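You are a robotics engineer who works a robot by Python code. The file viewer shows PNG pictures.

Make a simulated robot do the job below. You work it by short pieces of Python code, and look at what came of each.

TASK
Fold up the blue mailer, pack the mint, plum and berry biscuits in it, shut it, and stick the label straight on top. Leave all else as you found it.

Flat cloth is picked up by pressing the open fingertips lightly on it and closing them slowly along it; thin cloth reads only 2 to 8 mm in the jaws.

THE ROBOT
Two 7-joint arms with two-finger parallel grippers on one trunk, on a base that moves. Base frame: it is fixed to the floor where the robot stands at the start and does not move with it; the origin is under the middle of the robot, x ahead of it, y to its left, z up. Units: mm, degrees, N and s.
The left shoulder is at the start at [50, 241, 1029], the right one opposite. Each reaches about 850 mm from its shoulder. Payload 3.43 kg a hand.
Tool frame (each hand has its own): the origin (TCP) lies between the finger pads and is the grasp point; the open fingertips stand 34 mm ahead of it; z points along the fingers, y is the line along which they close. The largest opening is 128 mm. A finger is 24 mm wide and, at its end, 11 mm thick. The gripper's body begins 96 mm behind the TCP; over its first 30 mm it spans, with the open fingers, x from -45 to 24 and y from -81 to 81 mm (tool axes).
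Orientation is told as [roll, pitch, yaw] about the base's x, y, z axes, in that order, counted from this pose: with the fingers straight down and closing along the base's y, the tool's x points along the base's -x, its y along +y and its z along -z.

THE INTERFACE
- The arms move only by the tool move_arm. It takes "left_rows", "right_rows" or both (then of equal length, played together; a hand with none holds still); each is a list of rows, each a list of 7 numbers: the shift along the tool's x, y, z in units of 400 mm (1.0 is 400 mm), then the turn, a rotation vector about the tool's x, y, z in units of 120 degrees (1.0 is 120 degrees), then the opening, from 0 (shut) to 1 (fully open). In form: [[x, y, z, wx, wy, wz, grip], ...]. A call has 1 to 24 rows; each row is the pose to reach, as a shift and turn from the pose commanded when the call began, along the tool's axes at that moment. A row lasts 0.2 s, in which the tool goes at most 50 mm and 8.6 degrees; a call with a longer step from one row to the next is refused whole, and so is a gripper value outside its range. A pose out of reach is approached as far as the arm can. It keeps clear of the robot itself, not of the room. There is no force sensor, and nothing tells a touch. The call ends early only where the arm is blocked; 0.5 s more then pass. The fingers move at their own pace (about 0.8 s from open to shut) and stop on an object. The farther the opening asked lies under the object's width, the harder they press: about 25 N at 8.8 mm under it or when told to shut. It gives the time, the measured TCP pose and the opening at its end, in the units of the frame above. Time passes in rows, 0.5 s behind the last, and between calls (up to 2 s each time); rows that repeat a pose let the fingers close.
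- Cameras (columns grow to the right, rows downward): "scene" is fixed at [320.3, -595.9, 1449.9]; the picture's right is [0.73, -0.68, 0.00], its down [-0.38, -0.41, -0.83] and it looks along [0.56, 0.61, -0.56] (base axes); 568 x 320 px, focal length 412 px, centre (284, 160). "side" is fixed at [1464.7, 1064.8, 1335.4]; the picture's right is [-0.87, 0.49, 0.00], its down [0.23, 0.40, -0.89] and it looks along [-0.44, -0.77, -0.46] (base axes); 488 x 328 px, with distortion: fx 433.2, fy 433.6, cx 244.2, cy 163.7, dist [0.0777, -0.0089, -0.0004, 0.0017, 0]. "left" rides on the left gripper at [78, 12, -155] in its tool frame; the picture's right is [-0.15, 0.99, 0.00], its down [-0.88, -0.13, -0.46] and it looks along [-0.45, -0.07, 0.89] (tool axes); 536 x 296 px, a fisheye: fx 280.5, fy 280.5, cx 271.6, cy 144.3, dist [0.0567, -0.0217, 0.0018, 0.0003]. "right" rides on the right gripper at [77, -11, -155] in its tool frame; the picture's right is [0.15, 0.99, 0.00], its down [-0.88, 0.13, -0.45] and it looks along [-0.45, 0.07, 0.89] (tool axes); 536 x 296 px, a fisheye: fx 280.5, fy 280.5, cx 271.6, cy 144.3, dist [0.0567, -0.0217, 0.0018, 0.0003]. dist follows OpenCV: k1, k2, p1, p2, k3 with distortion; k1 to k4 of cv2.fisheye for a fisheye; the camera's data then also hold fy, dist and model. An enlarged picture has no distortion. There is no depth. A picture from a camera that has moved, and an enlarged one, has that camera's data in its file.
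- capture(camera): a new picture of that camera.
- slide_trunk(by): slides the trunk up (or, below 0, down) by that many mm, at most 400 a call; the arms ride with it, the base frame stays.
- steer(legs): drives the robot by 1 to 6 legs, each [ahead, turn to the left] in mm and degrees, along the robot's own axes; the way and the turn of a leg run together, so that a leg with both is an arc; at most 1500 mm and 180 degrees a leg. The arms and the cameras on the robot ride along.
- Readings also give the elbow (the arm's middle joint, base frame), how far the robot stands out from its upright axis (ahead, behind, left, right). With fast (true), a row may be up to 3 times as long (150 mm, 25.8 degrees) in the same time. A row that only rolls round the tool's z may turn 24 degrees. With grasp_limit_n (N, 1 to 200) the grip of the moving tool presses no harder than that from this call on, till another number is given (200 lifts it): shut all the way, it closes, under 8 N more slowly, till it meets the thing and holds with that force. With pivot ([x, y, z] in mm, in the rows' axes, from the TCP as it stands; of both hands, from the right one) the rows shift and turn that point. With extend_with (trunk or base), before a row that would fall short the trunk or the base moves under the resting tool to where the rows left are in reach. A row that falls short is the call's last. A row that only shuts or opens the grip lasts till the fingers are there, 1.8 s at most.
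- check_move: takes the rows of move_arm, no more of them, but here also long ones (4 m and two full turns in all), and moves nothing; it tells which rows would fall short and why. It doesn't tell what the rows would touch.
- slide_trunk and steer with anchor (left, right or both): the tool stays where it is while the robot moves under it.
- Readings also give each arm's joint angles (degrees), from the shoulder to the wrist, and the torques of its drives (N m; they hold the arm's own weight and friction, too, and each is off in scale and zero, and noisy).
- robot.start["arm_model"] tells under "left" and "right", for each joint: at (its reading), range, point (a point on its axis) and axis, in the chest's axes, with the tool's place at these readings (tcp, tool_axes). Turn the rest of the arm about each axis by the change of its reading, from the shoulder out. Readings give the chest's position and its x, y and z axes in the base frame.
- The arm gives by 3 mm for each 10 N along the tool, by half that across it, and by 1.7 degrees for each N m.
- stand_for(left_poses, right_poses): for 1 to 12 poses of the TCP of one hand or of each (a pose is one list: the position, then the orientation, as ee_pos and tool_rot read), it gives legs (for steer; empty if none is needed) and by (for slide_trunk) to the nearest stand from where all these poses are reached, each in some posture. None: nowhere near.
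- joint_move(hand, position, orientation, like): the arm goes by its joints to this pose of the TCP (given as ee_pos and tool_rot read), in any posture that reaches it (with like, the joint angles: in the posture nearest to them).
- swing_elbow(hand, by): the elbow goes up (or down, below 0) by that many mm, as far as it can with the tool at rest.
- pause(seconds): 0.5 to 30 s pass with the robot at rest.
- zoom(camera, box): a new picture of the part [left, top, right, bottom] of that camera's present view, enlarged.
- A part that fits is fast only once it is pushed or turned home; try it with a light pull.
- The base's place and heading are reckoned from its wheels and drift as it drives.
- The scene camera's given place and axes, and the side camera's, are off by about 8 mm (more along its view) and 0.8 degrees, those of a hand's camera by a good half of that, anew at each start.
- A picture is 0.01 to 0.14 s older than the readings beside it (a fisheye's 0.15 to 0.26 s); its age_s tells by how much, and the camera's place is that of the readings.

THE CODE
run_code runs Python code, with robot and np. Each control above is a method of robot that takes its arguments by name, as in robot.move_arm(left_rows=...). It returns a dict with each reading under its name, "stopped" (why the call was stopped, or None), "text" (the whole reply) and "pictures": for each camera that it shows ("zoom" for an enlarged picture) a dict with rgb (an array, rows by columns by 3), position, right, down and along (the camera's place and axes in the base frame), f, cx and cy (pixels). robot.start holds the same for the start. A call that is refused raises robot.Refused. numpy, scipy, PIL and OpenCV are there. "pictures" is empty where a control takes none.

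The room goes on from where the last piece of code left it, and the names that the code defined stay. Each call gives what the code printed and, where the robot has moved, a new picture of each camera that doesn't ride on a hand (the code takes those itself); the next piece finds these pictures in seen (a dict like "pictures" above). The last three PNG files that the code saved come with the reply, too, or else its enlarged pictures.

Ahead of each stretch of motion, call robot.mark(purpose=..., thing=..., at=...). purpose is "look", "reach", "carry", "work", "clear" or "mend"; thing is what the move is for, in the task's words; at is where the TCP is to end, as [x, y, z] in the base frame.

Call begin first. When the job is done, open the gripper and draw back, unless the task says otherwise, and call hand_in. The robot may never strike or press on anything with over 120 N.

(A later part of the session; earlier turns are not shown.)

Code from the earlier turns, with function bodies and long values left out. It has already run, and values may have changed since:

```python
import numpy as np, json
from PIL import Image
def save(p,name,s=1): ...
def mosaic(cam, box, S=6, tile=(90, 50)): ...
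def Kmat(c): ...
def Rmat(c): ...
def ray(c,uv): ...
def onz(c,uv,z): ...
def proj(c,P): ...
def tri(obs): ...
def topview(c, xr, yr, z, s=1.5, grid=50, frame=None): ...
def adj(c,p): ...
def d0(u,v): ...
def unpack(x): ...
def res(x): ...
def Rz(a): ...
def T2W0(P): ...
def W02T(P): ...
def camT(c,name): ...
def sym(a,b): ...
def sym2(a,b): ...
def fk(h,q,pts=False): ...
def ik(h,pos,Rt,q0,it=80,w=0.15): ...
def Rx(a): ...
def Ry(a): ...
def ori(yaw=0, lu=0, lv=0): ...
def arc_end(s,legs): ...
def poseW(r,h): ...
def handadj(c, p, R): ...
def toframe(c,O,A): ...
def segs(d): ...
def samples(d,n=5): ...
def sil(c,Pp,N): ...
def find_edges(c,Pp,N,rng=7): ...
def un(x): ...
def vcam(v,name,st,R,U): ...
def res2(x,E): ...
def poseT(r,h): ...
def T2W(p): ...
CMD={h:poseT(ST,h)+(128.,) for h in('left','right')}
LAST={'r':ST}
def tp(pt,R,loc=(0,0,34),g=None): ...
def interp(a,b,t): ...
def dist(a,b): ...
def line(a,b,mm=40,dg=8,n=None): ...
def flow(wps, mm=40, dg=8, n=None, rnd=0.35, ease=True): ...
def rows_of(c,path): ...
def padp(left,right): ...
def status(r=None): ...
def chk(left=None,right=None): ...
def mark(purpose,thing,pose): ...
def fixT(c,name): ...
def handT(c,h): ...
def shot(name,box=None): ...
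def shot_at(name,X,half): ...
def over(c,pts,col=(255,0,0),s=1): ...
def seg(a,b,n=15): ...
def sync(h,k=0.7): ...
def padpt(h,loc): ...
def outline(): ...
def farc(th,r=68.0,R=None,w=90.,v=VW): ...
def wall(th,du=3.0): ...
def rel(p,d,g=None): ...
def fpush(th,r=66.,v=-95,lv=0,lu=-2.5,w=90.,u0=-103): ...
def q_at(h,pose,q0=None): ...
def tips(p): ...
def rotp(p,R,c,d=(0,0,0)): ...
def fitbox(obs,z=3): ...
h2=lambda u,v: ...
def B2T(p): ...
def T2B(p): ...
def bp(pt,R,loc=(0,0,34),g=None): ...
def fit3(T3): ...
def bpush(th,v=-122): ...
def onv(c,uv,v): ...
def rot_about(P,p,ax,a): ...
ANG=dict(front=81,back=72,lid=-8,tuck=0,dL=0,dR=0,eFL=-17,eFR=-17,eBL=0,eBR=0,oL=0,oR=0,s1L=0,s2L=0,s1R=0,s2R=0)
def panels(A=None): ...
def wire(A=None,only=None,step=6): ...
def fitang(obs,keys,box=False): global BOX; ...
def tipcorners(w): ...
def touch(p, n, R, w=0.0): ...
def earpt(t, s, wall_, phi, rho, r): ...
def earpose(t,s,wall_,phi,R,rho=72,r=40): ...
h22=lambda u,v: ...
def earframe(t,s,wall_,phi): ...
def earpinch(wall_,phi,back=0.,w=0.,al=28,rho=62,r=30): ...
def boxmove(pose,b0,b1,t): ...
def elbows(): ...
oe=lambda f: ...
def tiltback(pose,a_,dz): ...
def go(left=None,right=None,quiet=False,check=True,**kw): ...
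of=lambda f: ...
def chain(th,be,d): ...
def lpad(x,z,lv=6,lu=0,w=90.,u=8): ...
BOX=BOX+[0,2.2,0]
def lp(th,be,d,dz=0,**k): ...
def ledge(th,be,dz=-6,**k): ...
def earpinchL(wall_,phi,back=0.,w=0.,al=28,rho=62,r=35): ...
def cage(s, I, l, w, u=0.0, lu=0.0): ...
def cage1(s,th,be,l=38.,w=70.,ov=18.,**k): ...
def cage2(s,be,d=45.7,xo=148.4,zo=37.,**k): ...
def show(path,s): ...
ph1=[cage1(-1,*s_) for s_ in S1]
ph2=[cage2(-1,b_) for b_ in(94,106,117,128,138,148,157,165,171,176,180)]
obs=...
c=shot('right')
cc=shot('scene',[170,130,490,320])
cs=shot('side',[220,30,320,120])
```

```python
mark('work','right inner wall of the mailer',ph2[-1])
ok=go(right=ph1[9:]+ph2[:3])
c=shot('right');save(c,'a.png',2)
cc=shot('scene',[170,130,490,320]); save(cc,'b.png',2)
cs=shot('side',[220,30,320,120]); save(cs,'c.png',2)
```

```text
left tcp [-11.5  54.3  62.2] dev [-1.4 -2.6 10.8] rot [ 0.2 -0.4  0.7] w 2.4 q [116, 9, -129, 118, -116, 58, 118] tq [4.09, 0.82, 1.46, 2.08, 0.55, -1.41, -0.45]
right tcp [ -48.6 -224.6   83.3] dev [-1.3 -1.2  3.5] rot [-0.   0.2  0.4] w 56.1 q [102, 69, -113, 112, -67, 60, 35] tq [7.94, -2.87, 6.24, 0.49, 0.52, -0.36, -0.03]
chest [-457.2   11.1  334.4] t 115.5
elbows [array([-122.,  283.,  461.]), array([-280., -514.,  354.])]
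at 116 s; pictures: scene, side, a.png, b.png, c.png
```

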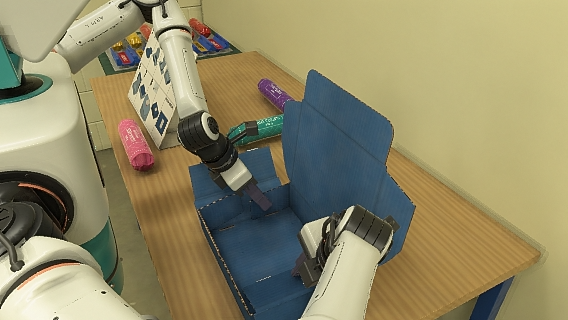

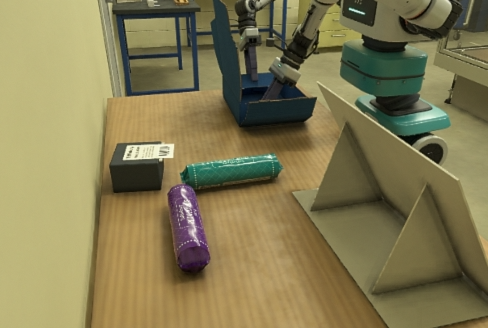

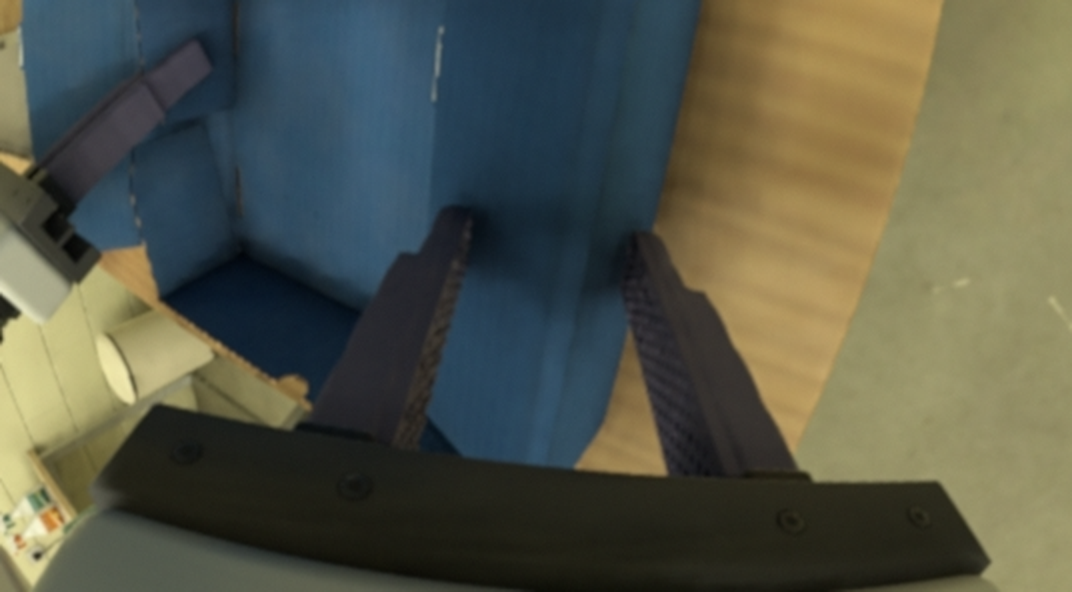

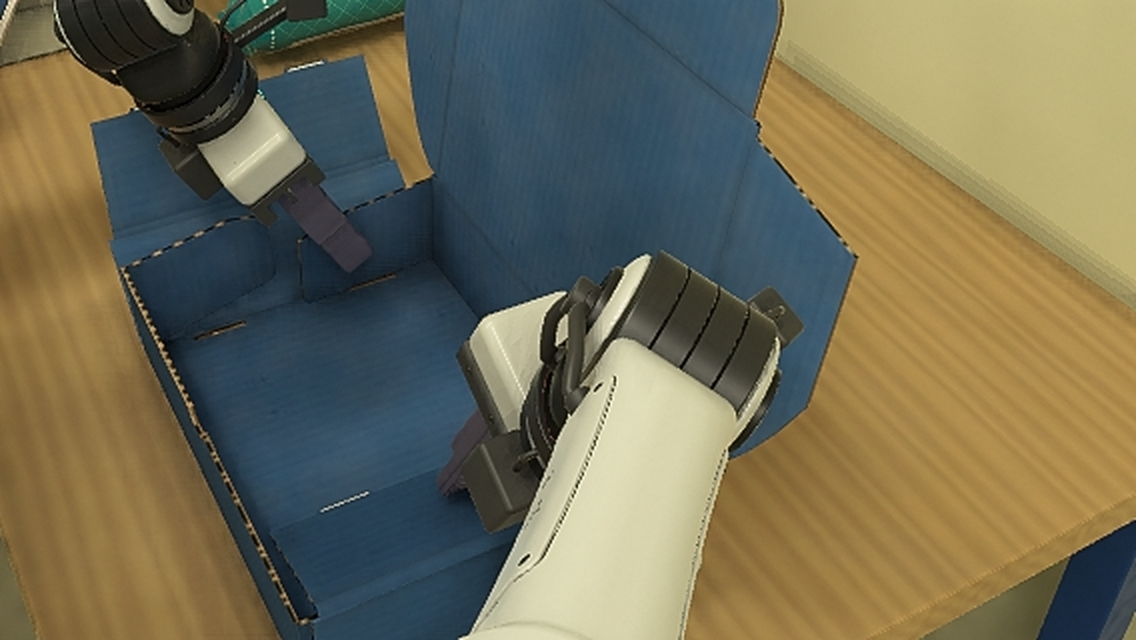

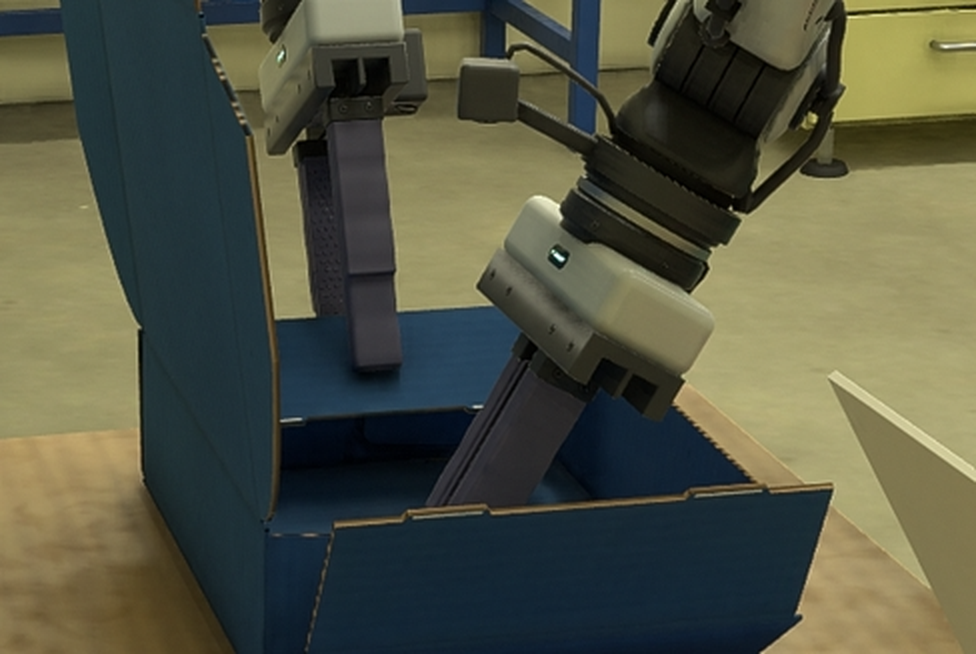

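```python
ok=go(right=ph2[3:])
c=shot('right');save(c,'a.png',2)
cc=shot('scene',[170,130,490,320]); save(cc,'b.png',2)
cs=shot('side',[220,50,320,120]); save(cs,'c.png',2)
```

```text
left tcp [-11.4  54.3  62.3] dev [-1.3 -2.6 10.9] rot [ 0.2 -0.3  0.7] w 2.4 q [116, 9, -129, 118, -116, 58, 118] tq [3.9, 0.45, 1.19, 3.24, 0.5, -1.49, -0.44]
right tcp [ -48.2 -227.8   72.1] dev [-0.7 -0.6  5.5] rot [ 0.1 -0.1  0.3] w 12.5 q [109, 52, -119, 115, -85, 73, 61] tq [6.61, -2.66, 4.36, 0.82, 0.65, -0.68, 0.0]
chest [-457.5   12.5  333.1] t 117.3
elbows [array([-123.,  282.,  462.]), array([-210., -464.,  395.])]
at 117 s; pictures: scene, side, a.png, b.png, c.png
```

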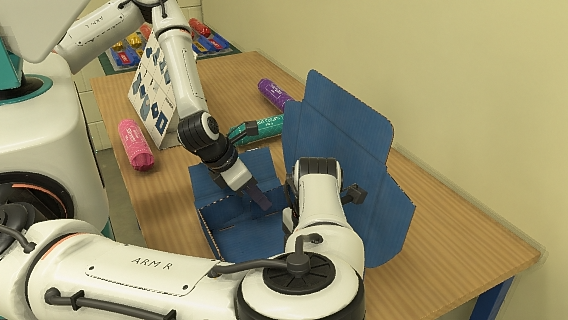

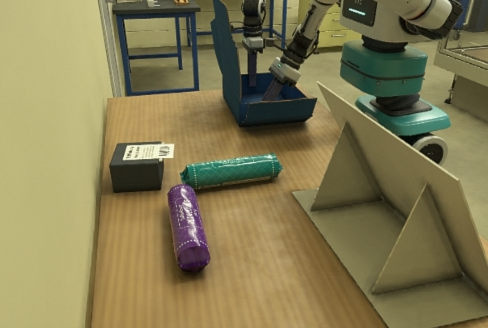

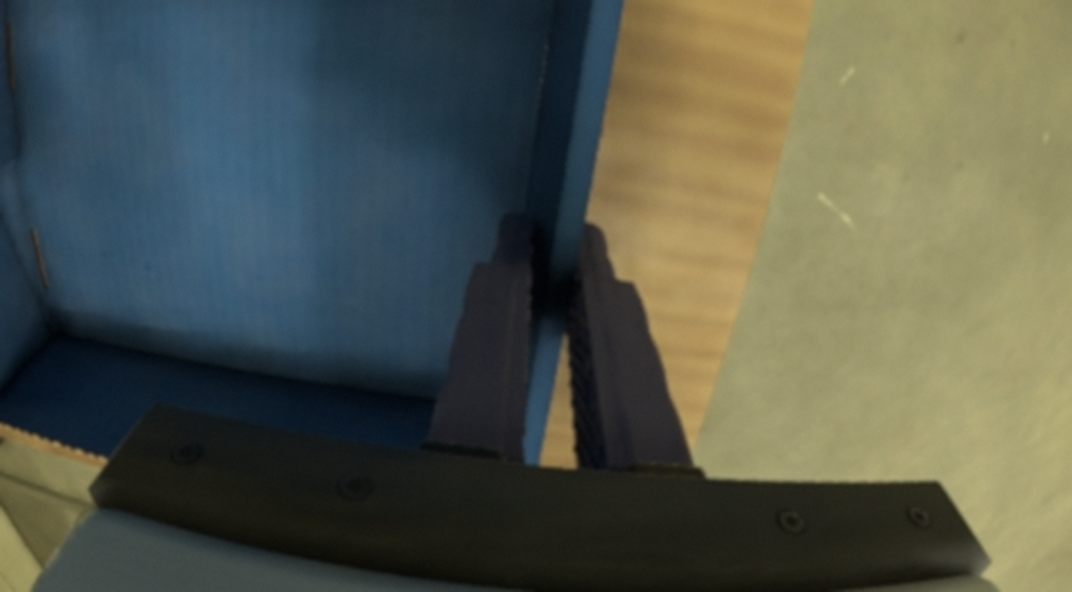

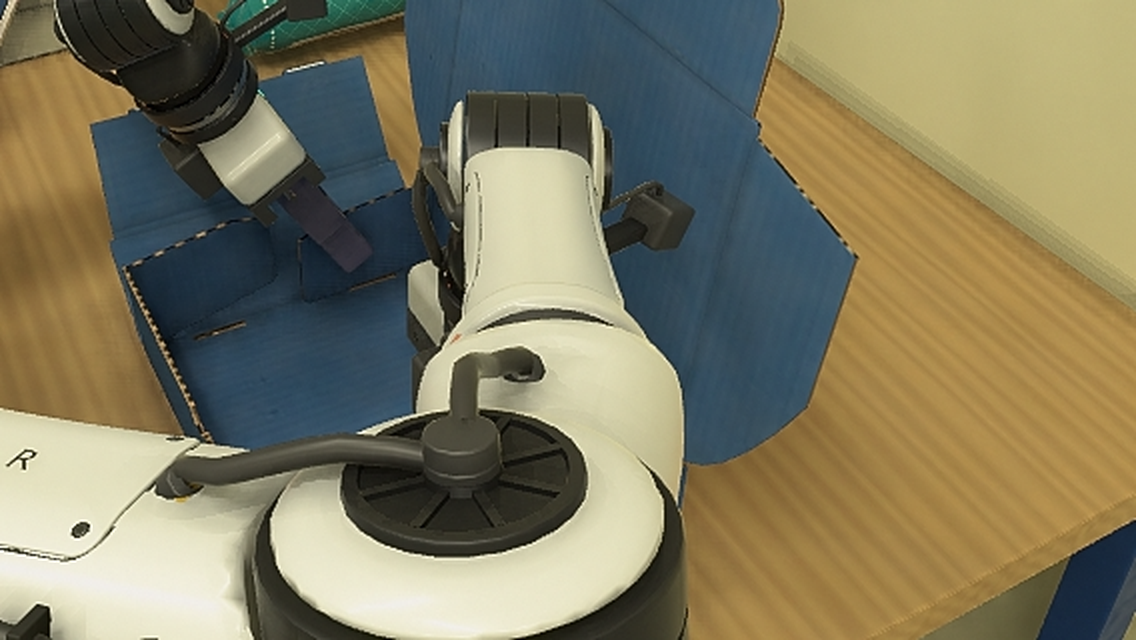

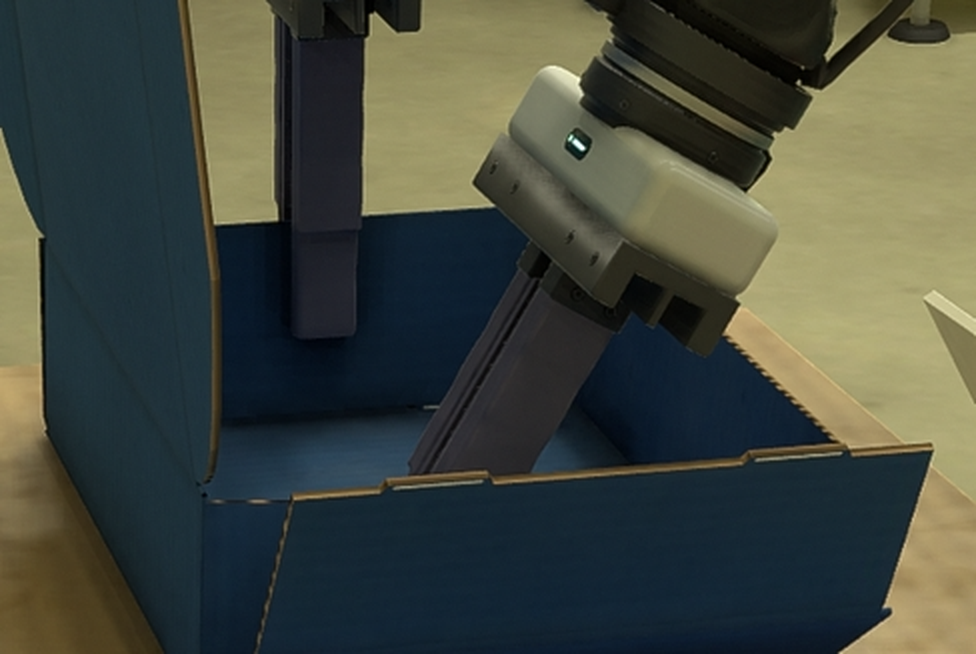

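```python
P=CMD['right']
Pq=(P[0],P[1],0.)
mark('work','tabs of the right inner wall',rel(Pq,(0,0,-4)))
ok=go(right=[Pq,Pq,rel(Pq,(0,0,-2)),rel(Pq,(0,0,-4))])
c=shot('right',[180,0,400,150]);save(c,'a.png',2)
c=shot('left');save(c,'b.png',2)
cs=shot('side',[235,70,285,105]); save(cs,'c.png',2)
print(LAST['r']['text'])
```

```text
left tcp [-11.4  54.3  62.3] dev [-1.3 -2.6 10.9] rot [ 0.2 -0.3  0.7] w 2.4 q [116, 9, -129, 118, -116, 58, 118] tq [3.78, 0.91, 1.5, 2.66, 0.65, -1.47, -0.43]
right tcp [ -48.1 -229.4   72.1] dev [-0.5 -2.2  9.5] rot [-0.3 -0.1  0.3] w 8.8 q [109, 52, -119, 115, -85, 73, 61] tq [3.39, -4.91, 3.43, 1.2, 1.15, -1.79, 0.03]
chest [-458.5   12.3  334.2] t 118.5
elbows [array([-123.,  282.,  462.]), array([-214., -465.,  391.])]
time: 118.5
left_ee_pos: [790.8, -25.7, 862.4]
left_tool_rot: [-0.2, 30.5, 164.3]
left_gripper_width: 2.4
left_joint angles: [116.3, 8.7, -129.4, 118.3, -115.6, 57.8, 118.0]
left_joint torques: [3.78, 0.91, 1.5, 2.66, 0.65, -1.47, -0.43]
left_elbow: [742.1, 223.4, 1262.5]
right_ee_pos: [682.3, -290.4, 872.2]
right_tool_rot: [0.3, 0.1, 163.0]
right_gripper_width: 8.8
right_joint angles: [109.2, 52.2, -118.7, 115.0, -84.8, 73.3, 61.0]
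right_joint torques: [3.39, -4.91, 3.43, 1.2, 1.15, -1.79, 0.03]
right_elbow: [461.0, -475.7, 1190.6]
right joints allow a turn about the tool's z of: [110.0, -230.0]
trunk travel left (down, up): [-307.0, 95.0]
robot x, y, heading: [351.3, 47.4, -15.2]
stands out: [509.0, 280.0, 342.0, 545.0]
chest position: [348.0, 48.9, 1134.3]
chest axes: [[0.9656, -0.2599, 0.0029], [0.2599, 0.9656, -0.0004], [-0.0027, 0.0011, 1.0]]
at 119 s; pictures: scene, side, a.png, b.png, c.png
```

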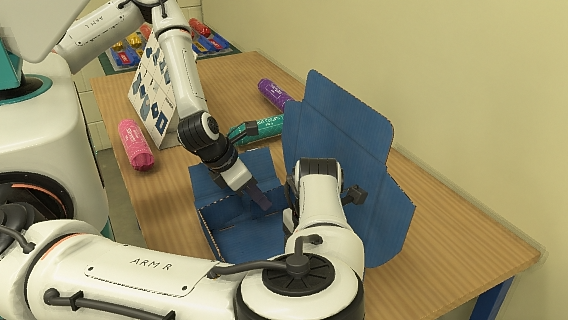

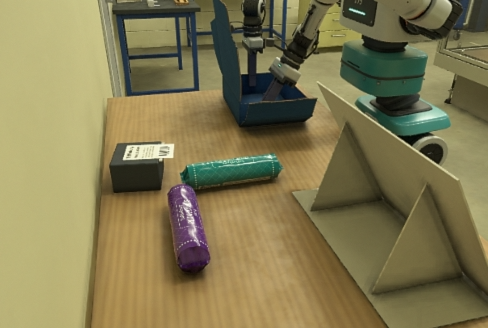

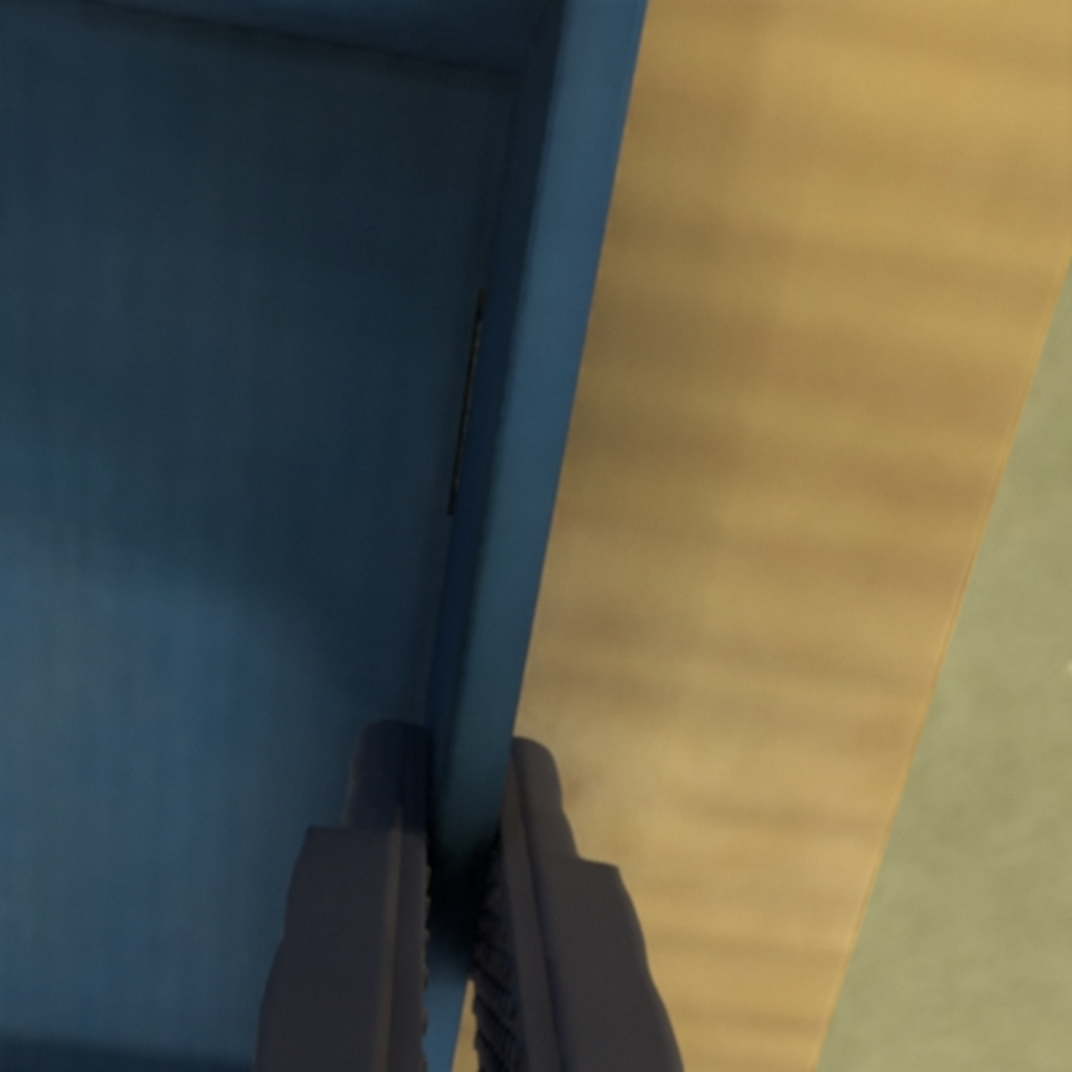

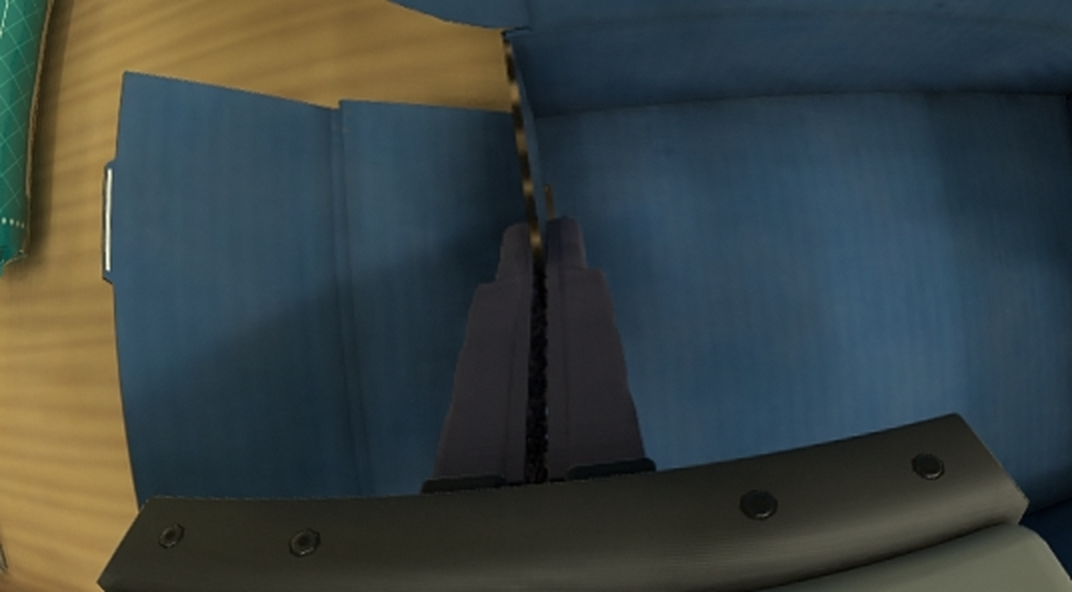

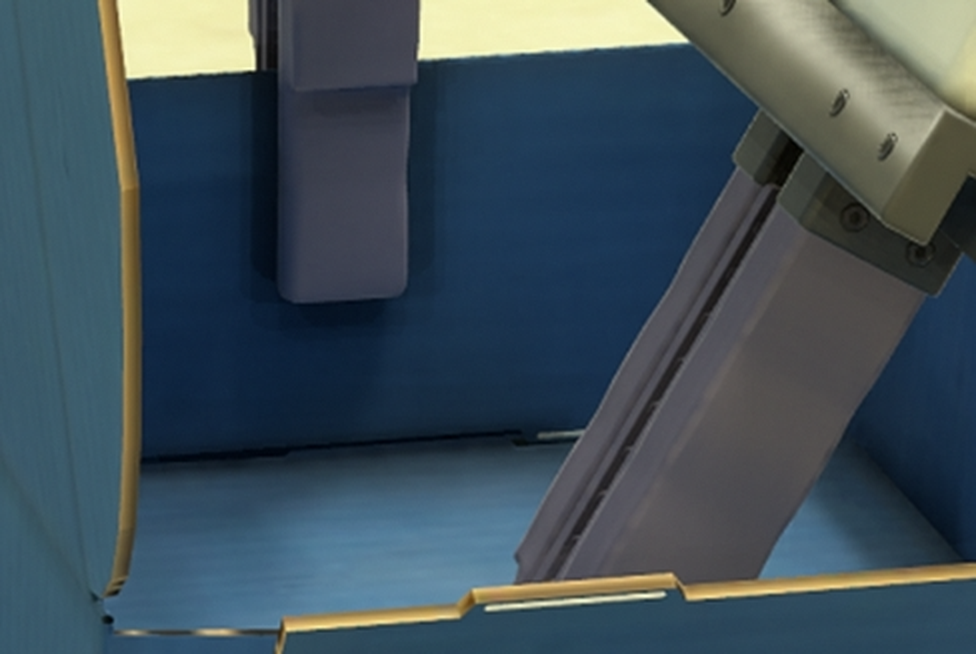

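```python
cs=shot('side',[250,85,275,100]); save(cs,'a.png',2)
print(cs['rgb'].shape, cs['f'])
c=shot('left',[380,100,536,296]);save(c,'b.png',1.5)
c=shot('right',[180,150,400,296]);save(c,'c.png',1.5)
print([k for k in LAST['r'].keys()])
```

```text
(327, 488, 3) 6921.0
['stopped', 'text', 'time', 'left_ee_pos', 'left_tool_rot', 'left_gripper_width', 'left_joint angles', 'left_joint torques', 'left_elbow', 'right_ee_pos', 'right_tool_rot', 'right_gripper_width', 'right_joint angles', 'right_joint torques', 'right_elbow', "right joints allow a turn about the tool's z of", 'trunk travel left (down, up)', 'robot x, y, heading', 'stands out', 'chest position', 'chest axes', 'pictures']
at 119 s; pictures: a.png, b.png, c.png
```

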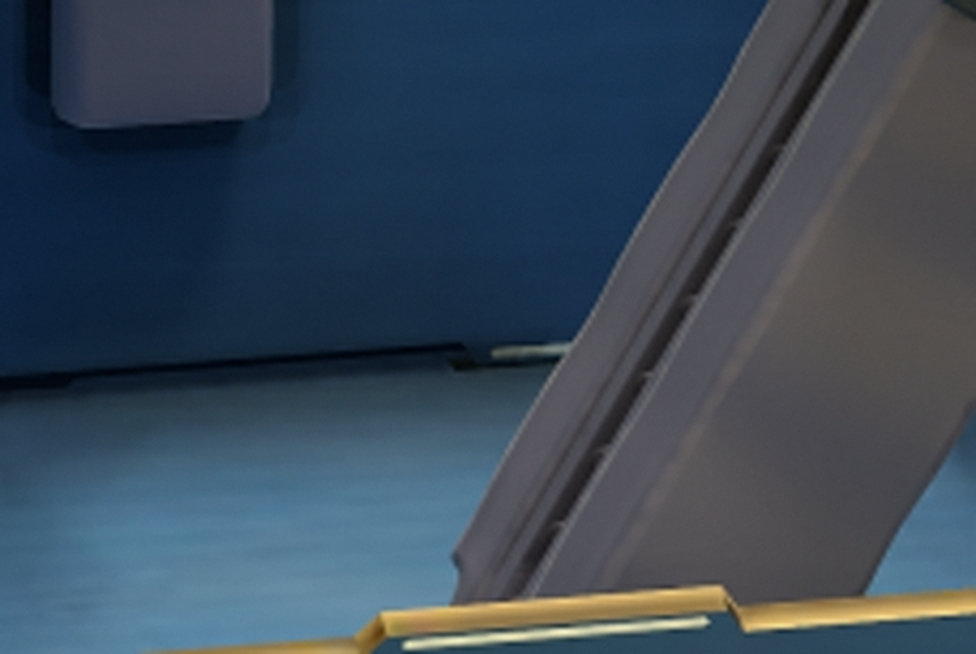

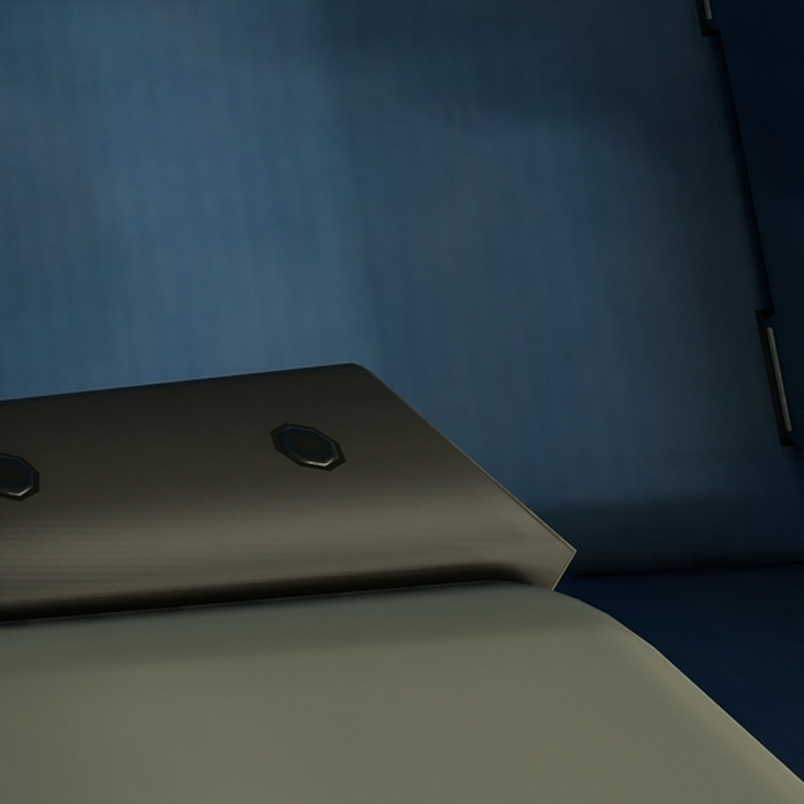

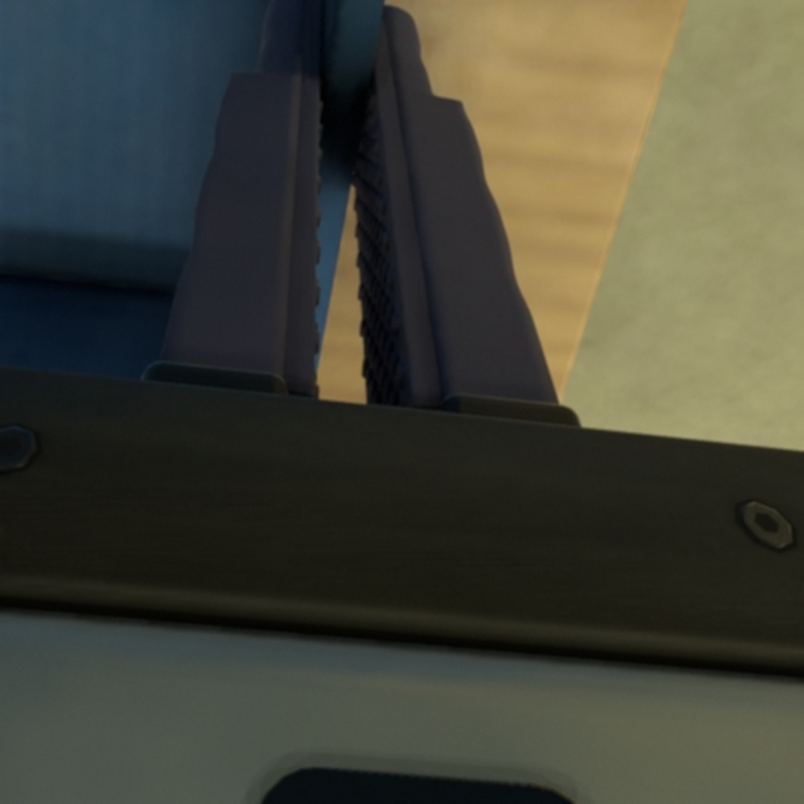

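```python
def bright(c,g=2.2,s=2):
    a=c['rgb'].astype(float);a=np.clip(a/np.percentile(a,97),0,1)**(1/1.5)*255
    return Image.fromarray(a.astype(np.uint8)).resize((int(a.shape[1]*s),int(a.shape[0]*s)),Image.LANCZOS)
cs=shot('side',[240,88,268,98]); bright(cs).save('a.png')
c=shot('left',[470,50,536,130]);bright(c,s=1.5).save('b.png')
c2=shot('left',[480,150,536,230]);bright(c2,s=1.5).save('c.png')
```

```text
at 119 s; pictures: a.png, b.png, c.png
```

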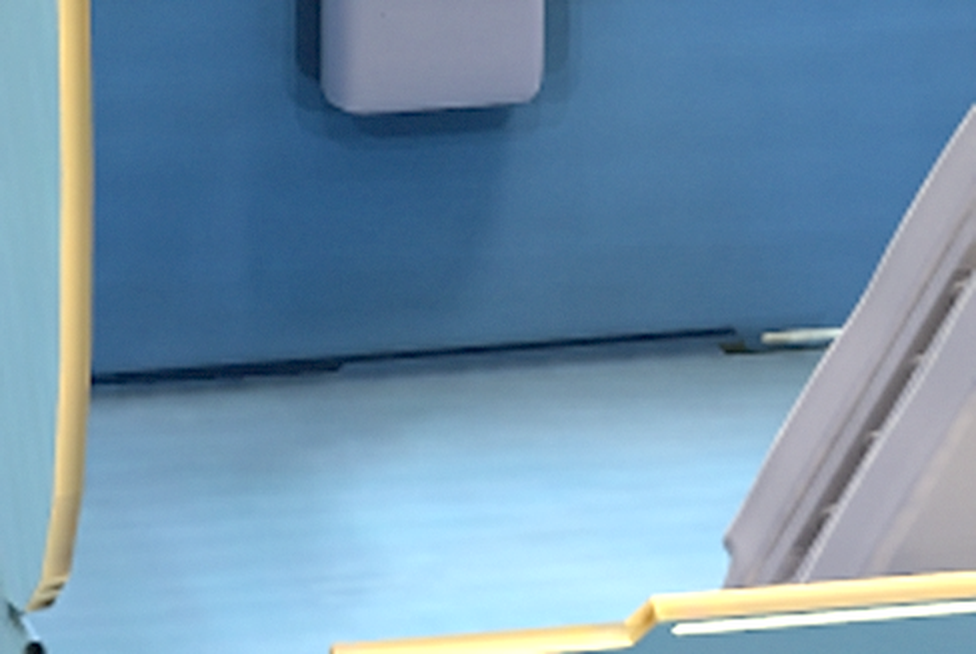

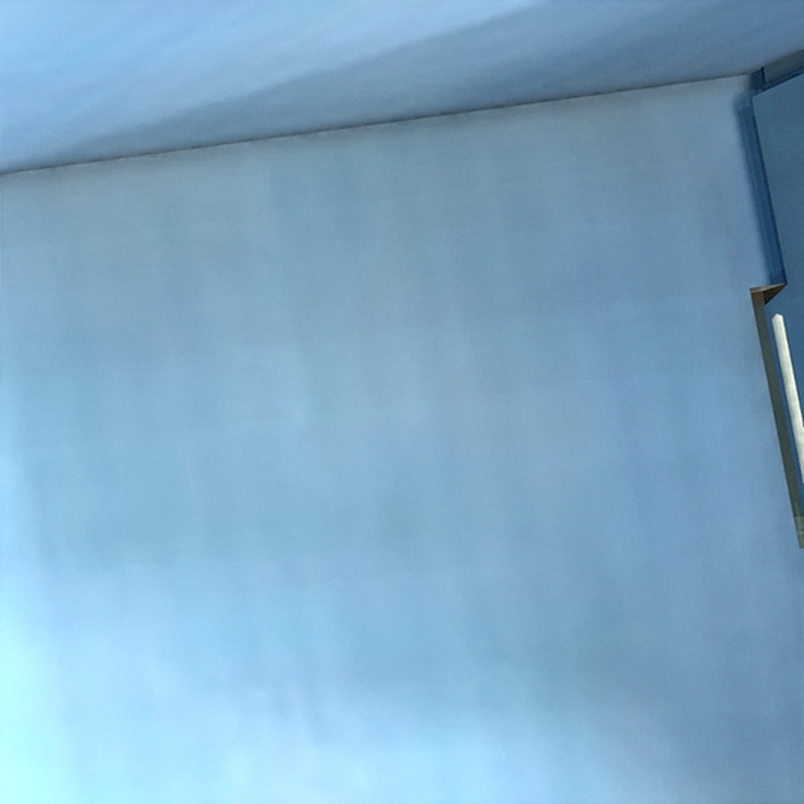

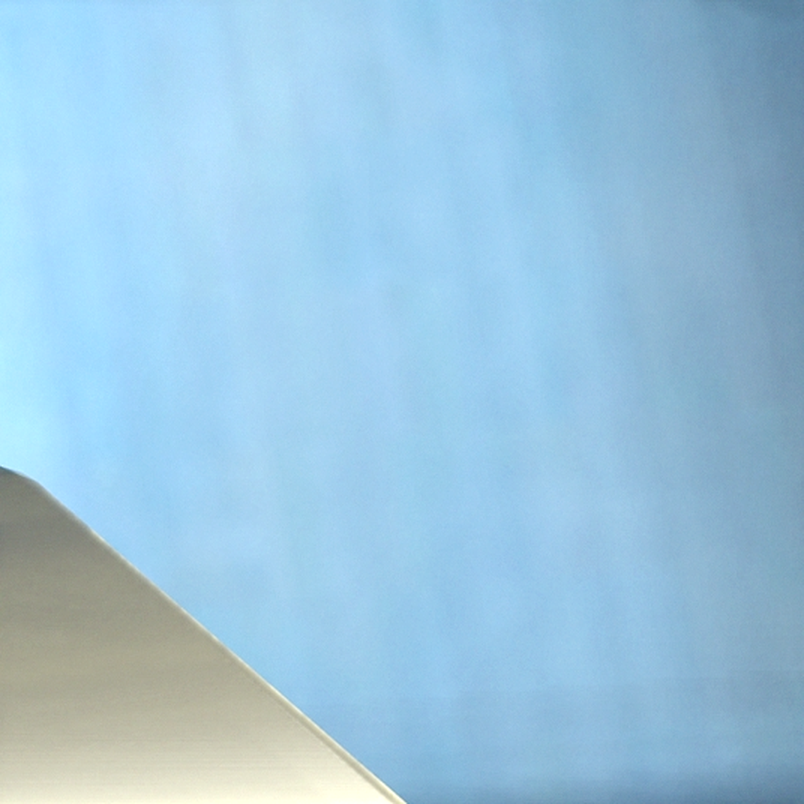

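```python
STD=set(LAST['r'].keys())
_st=status
def extra():
    r=LAST['r'];e={k:r[k] for k in r if k not in STD}
    if e: print('EXTRA',e)
P=CMD['right']
Pq=(P[0],P[1],6.5)
ok=go(right=[rel(Pq,(0,0,-2)),rel(Pq,(0,0,-4)),rel(Pq,(0,0,-5.5))]);extra()
cs=shot('side',[240,88,268,98]); bright(cs).save('a.png')
c=shot('left',[380,60,536,250]);bright(c,s=1.5).save('b.png')
```

```text
left tcp [-11.4  54.4  62.3] dev [-1.3 -2.5 10.9] rot [ 0.1 -0.3  0.7] w 2.4 q [116, 9, -129, 118, -116, 58, 118] tq [3.59, 0.9, 1.4, 3.24, 0.84, -1.43, -0.45]
right tcp [ -48.1 -229.4   72. ] dev [-0.5 -2.2 14.9] rot [-0.3 -0.1  0.3] w 8.8 q [109, 52, -119, 115, -85, 73, 61] tq [0.19, -4.95, 0.95, 0.83, 0.28, -2.57, 0.11]
chest [-458.7   11.7  333.7] t 119.3
elbows [array([-123.,  282.,  462.]), array([-214., -465.,  391.])]
at 119 s; pictures: scene, side, a.png, b.png
```

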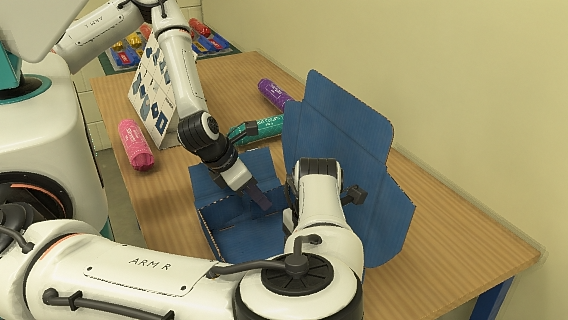

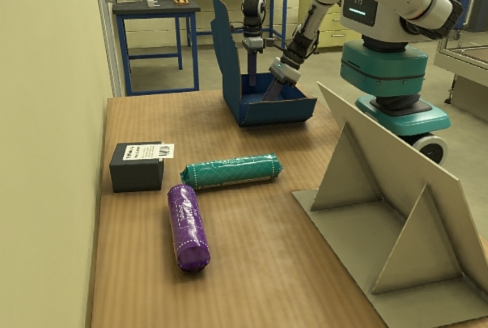

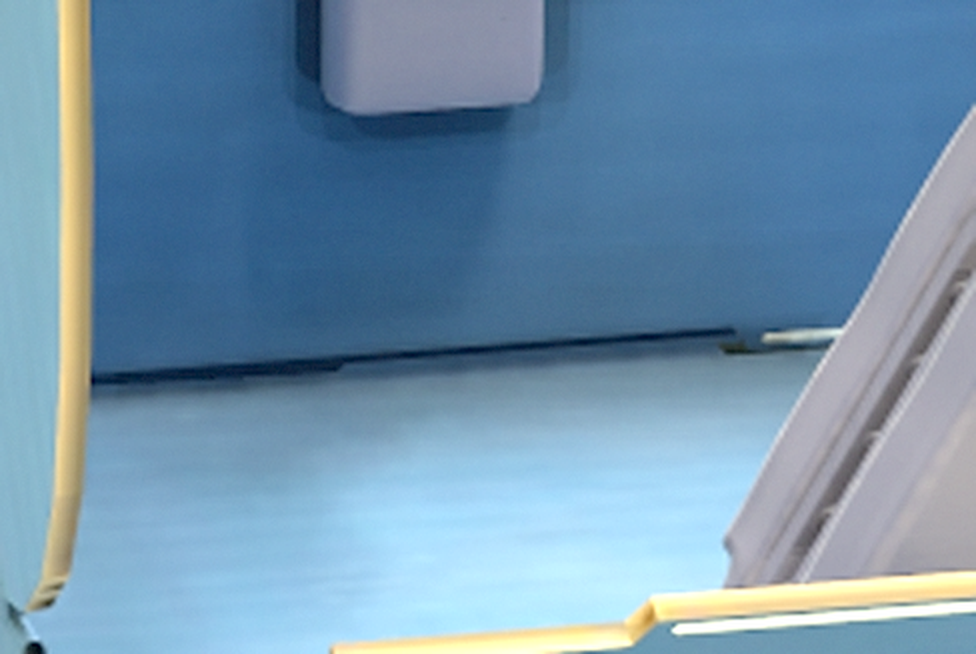

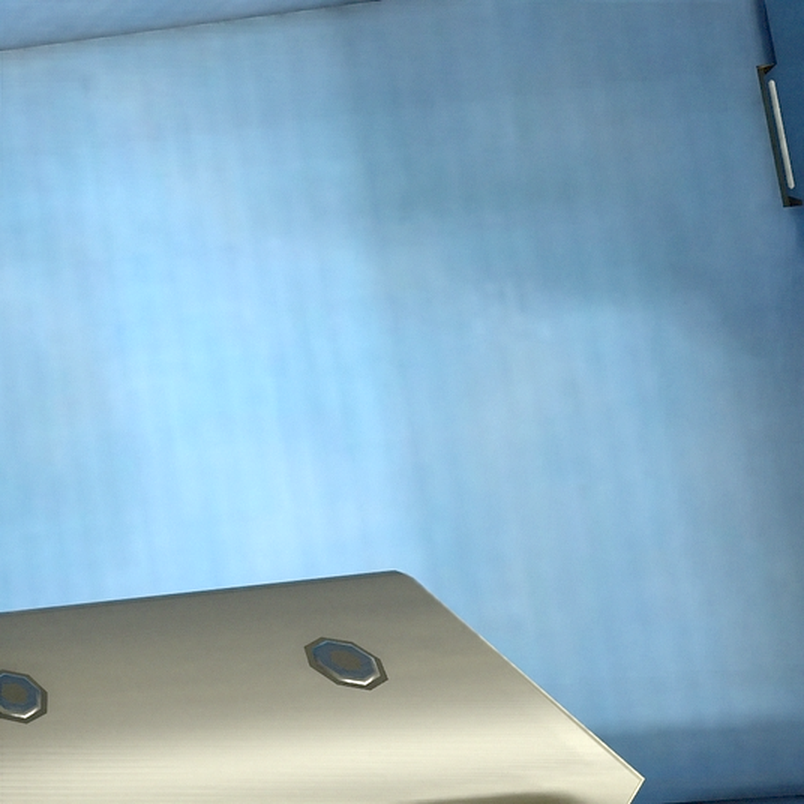

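```python
P=CMD['right']
Pq=(P[0],P[1],10.0)
ok=go(right=[Pq,Pq]);extra()
cs=shot('side',[240,88,268,98]); bright(cs).save('a.png')
c=shot('left',[380,60,536,250]);bright(c,s=1.5).save('b.png')
```

```text
left tcp [-11.4  54.4  62.2] dev [-1.3 -2.5 10.8] rot [ 0.2 -0.4  0.7] w 2.4 q [116, 9, -129, 118, -116, 58, 118] tq [4.1, 0.76, 1.91, 1.75, 0.45, -1.35, -0.38]
right tcp [ -48.9 -228.6   59.7] dev [-1.4 -1.4  2.6] rot [-0.  -0.1  0.4] w 11.1 q [108, 52, -119, 115, -86, 72, 61] tq [9.21, -3.16, 6.13, 0.41, 0.41, -0.58, 0.1]
chest [-457.5   12.   334. ] t 120.3
elbows [array([-124.,  285.,  459.]), array([-211., -461.,  387.])]
at 120 s; pictures: scene, side, a.png, b.png
```

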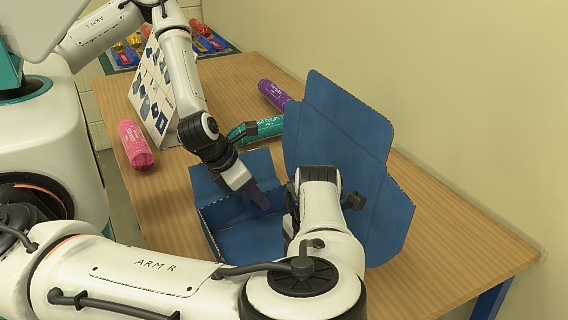

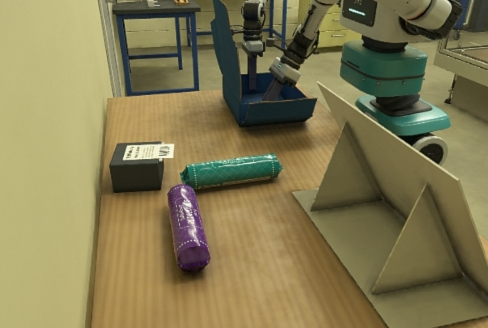

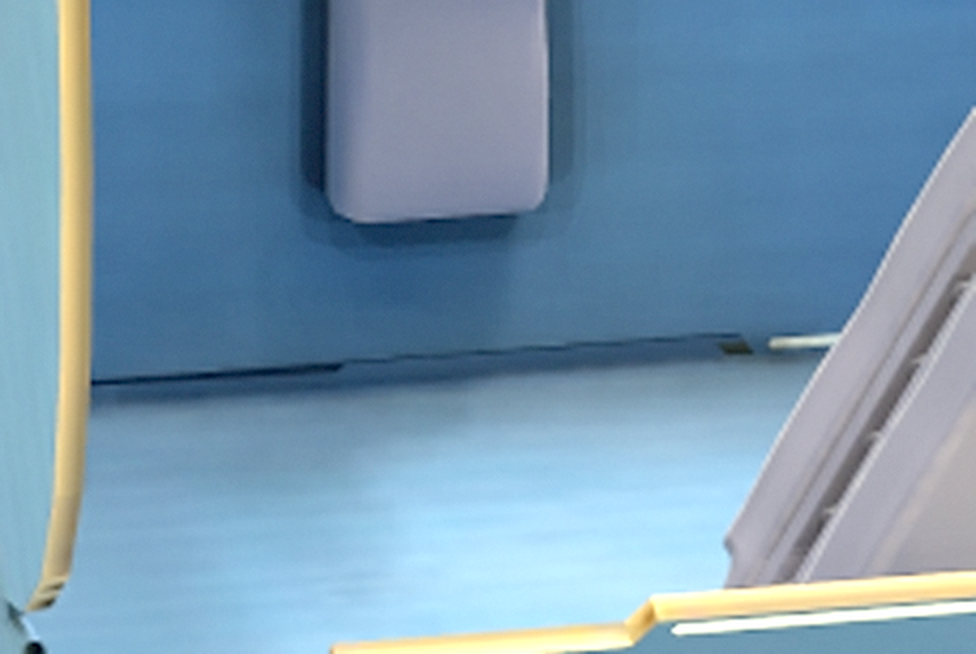

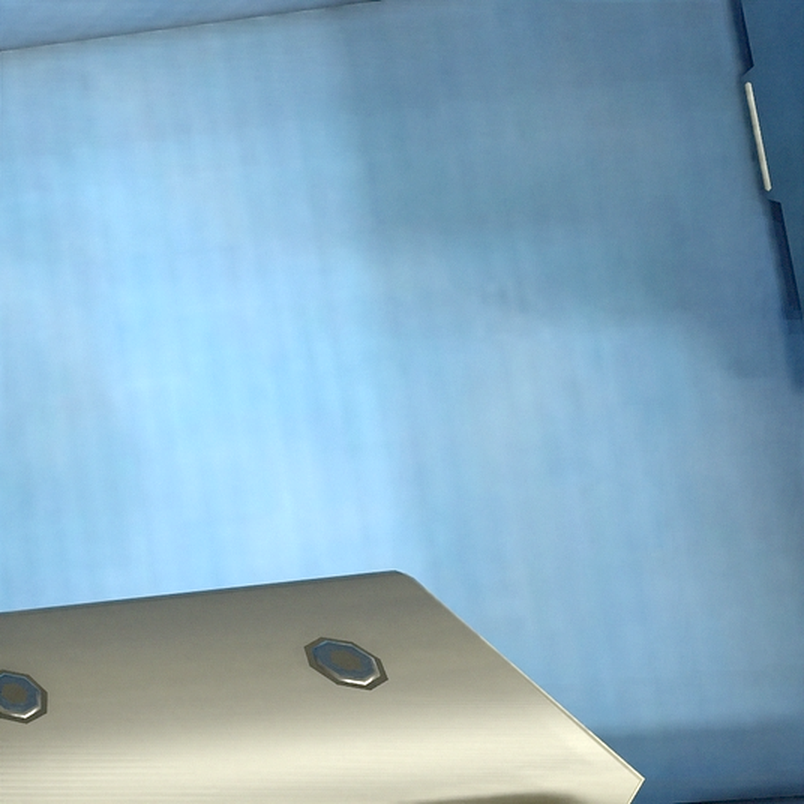

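```python
P=CMD['right']
Pq=(P[0]+np.array([0,-1.,0]),P[1],0.)
mark('work','tabs of the right inner wall',rel(Pq,(0,0,-5)))
ok=go(right=[Pq,Pq],grasp_limit_n=7);extra()
c=shot('left',[380,60,536,250]);bright(c,s=1.5).save('a.png')
ok=go(right=[rel(Pq,(0,0,-5)),rel(Pq,(0,0,-10)),rel(Pq,(0,0,-13))]);extra()
cs=shot('side',[240,88,268,98]); bright(cs).save('b.png')
c=shot('left',[380,60,536,250]);bright(c,s=1.5).save('c.png')
```

```text
left tcp [-11.4  54.4  62.2] dev [-1.3 -2.5 10.8] rot [ 0.2 -0.4  0.7] w 2.4 q [116, 9, -129, 118, -116, 58, 118] tq [3.86, 0.55, 1.48, 2.1, 0.47, -1.37, -0.34]
right tcp [ -49.4 -228.8   58.9] dev [-1.8 -0.6  1.8] rot [0.  0.  0.4] w 8.6 q [108, 52, -119, 115, -86, 72, 61] tq [8.69, -3.15, 6.17, 0.69, 0.79, -0.37, 0.12]
chest [-457.4   12.1  334.2] t 120.8
elbows [array([-124.,  281.,  459.]), array([-210., -467.,  388.])]
left tcp [-11.4  54.3  62.2] dev [-1.3 -2.6 10.8] rot [ 0.2 -0.4  0.7] w 2.4 q [116, 9, -129, 118, -116, 58, 118] tq [3.67, 0.7, 1.77, 2.82, 0.65, -1.46, -0.41]
right tcp [ -47.8 -229.9   50.3] dev [-0.2 -1.6  6.2] rot [-0.1  0.   0.4] w 9.3 q [106, 52, -120, 114, -87, 71, 61] tq [6.19, -2.58, 4.11, 0.61, 0.66, -0.94, 0.04]
chest [-457.9   12.1  334.3] t 121.8
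elbows [array([-124.,  281.,  459.]), array([-209., -462.,  382.])]
at 122 s; pictures: scene, side, a.png, b.png, c.png
```

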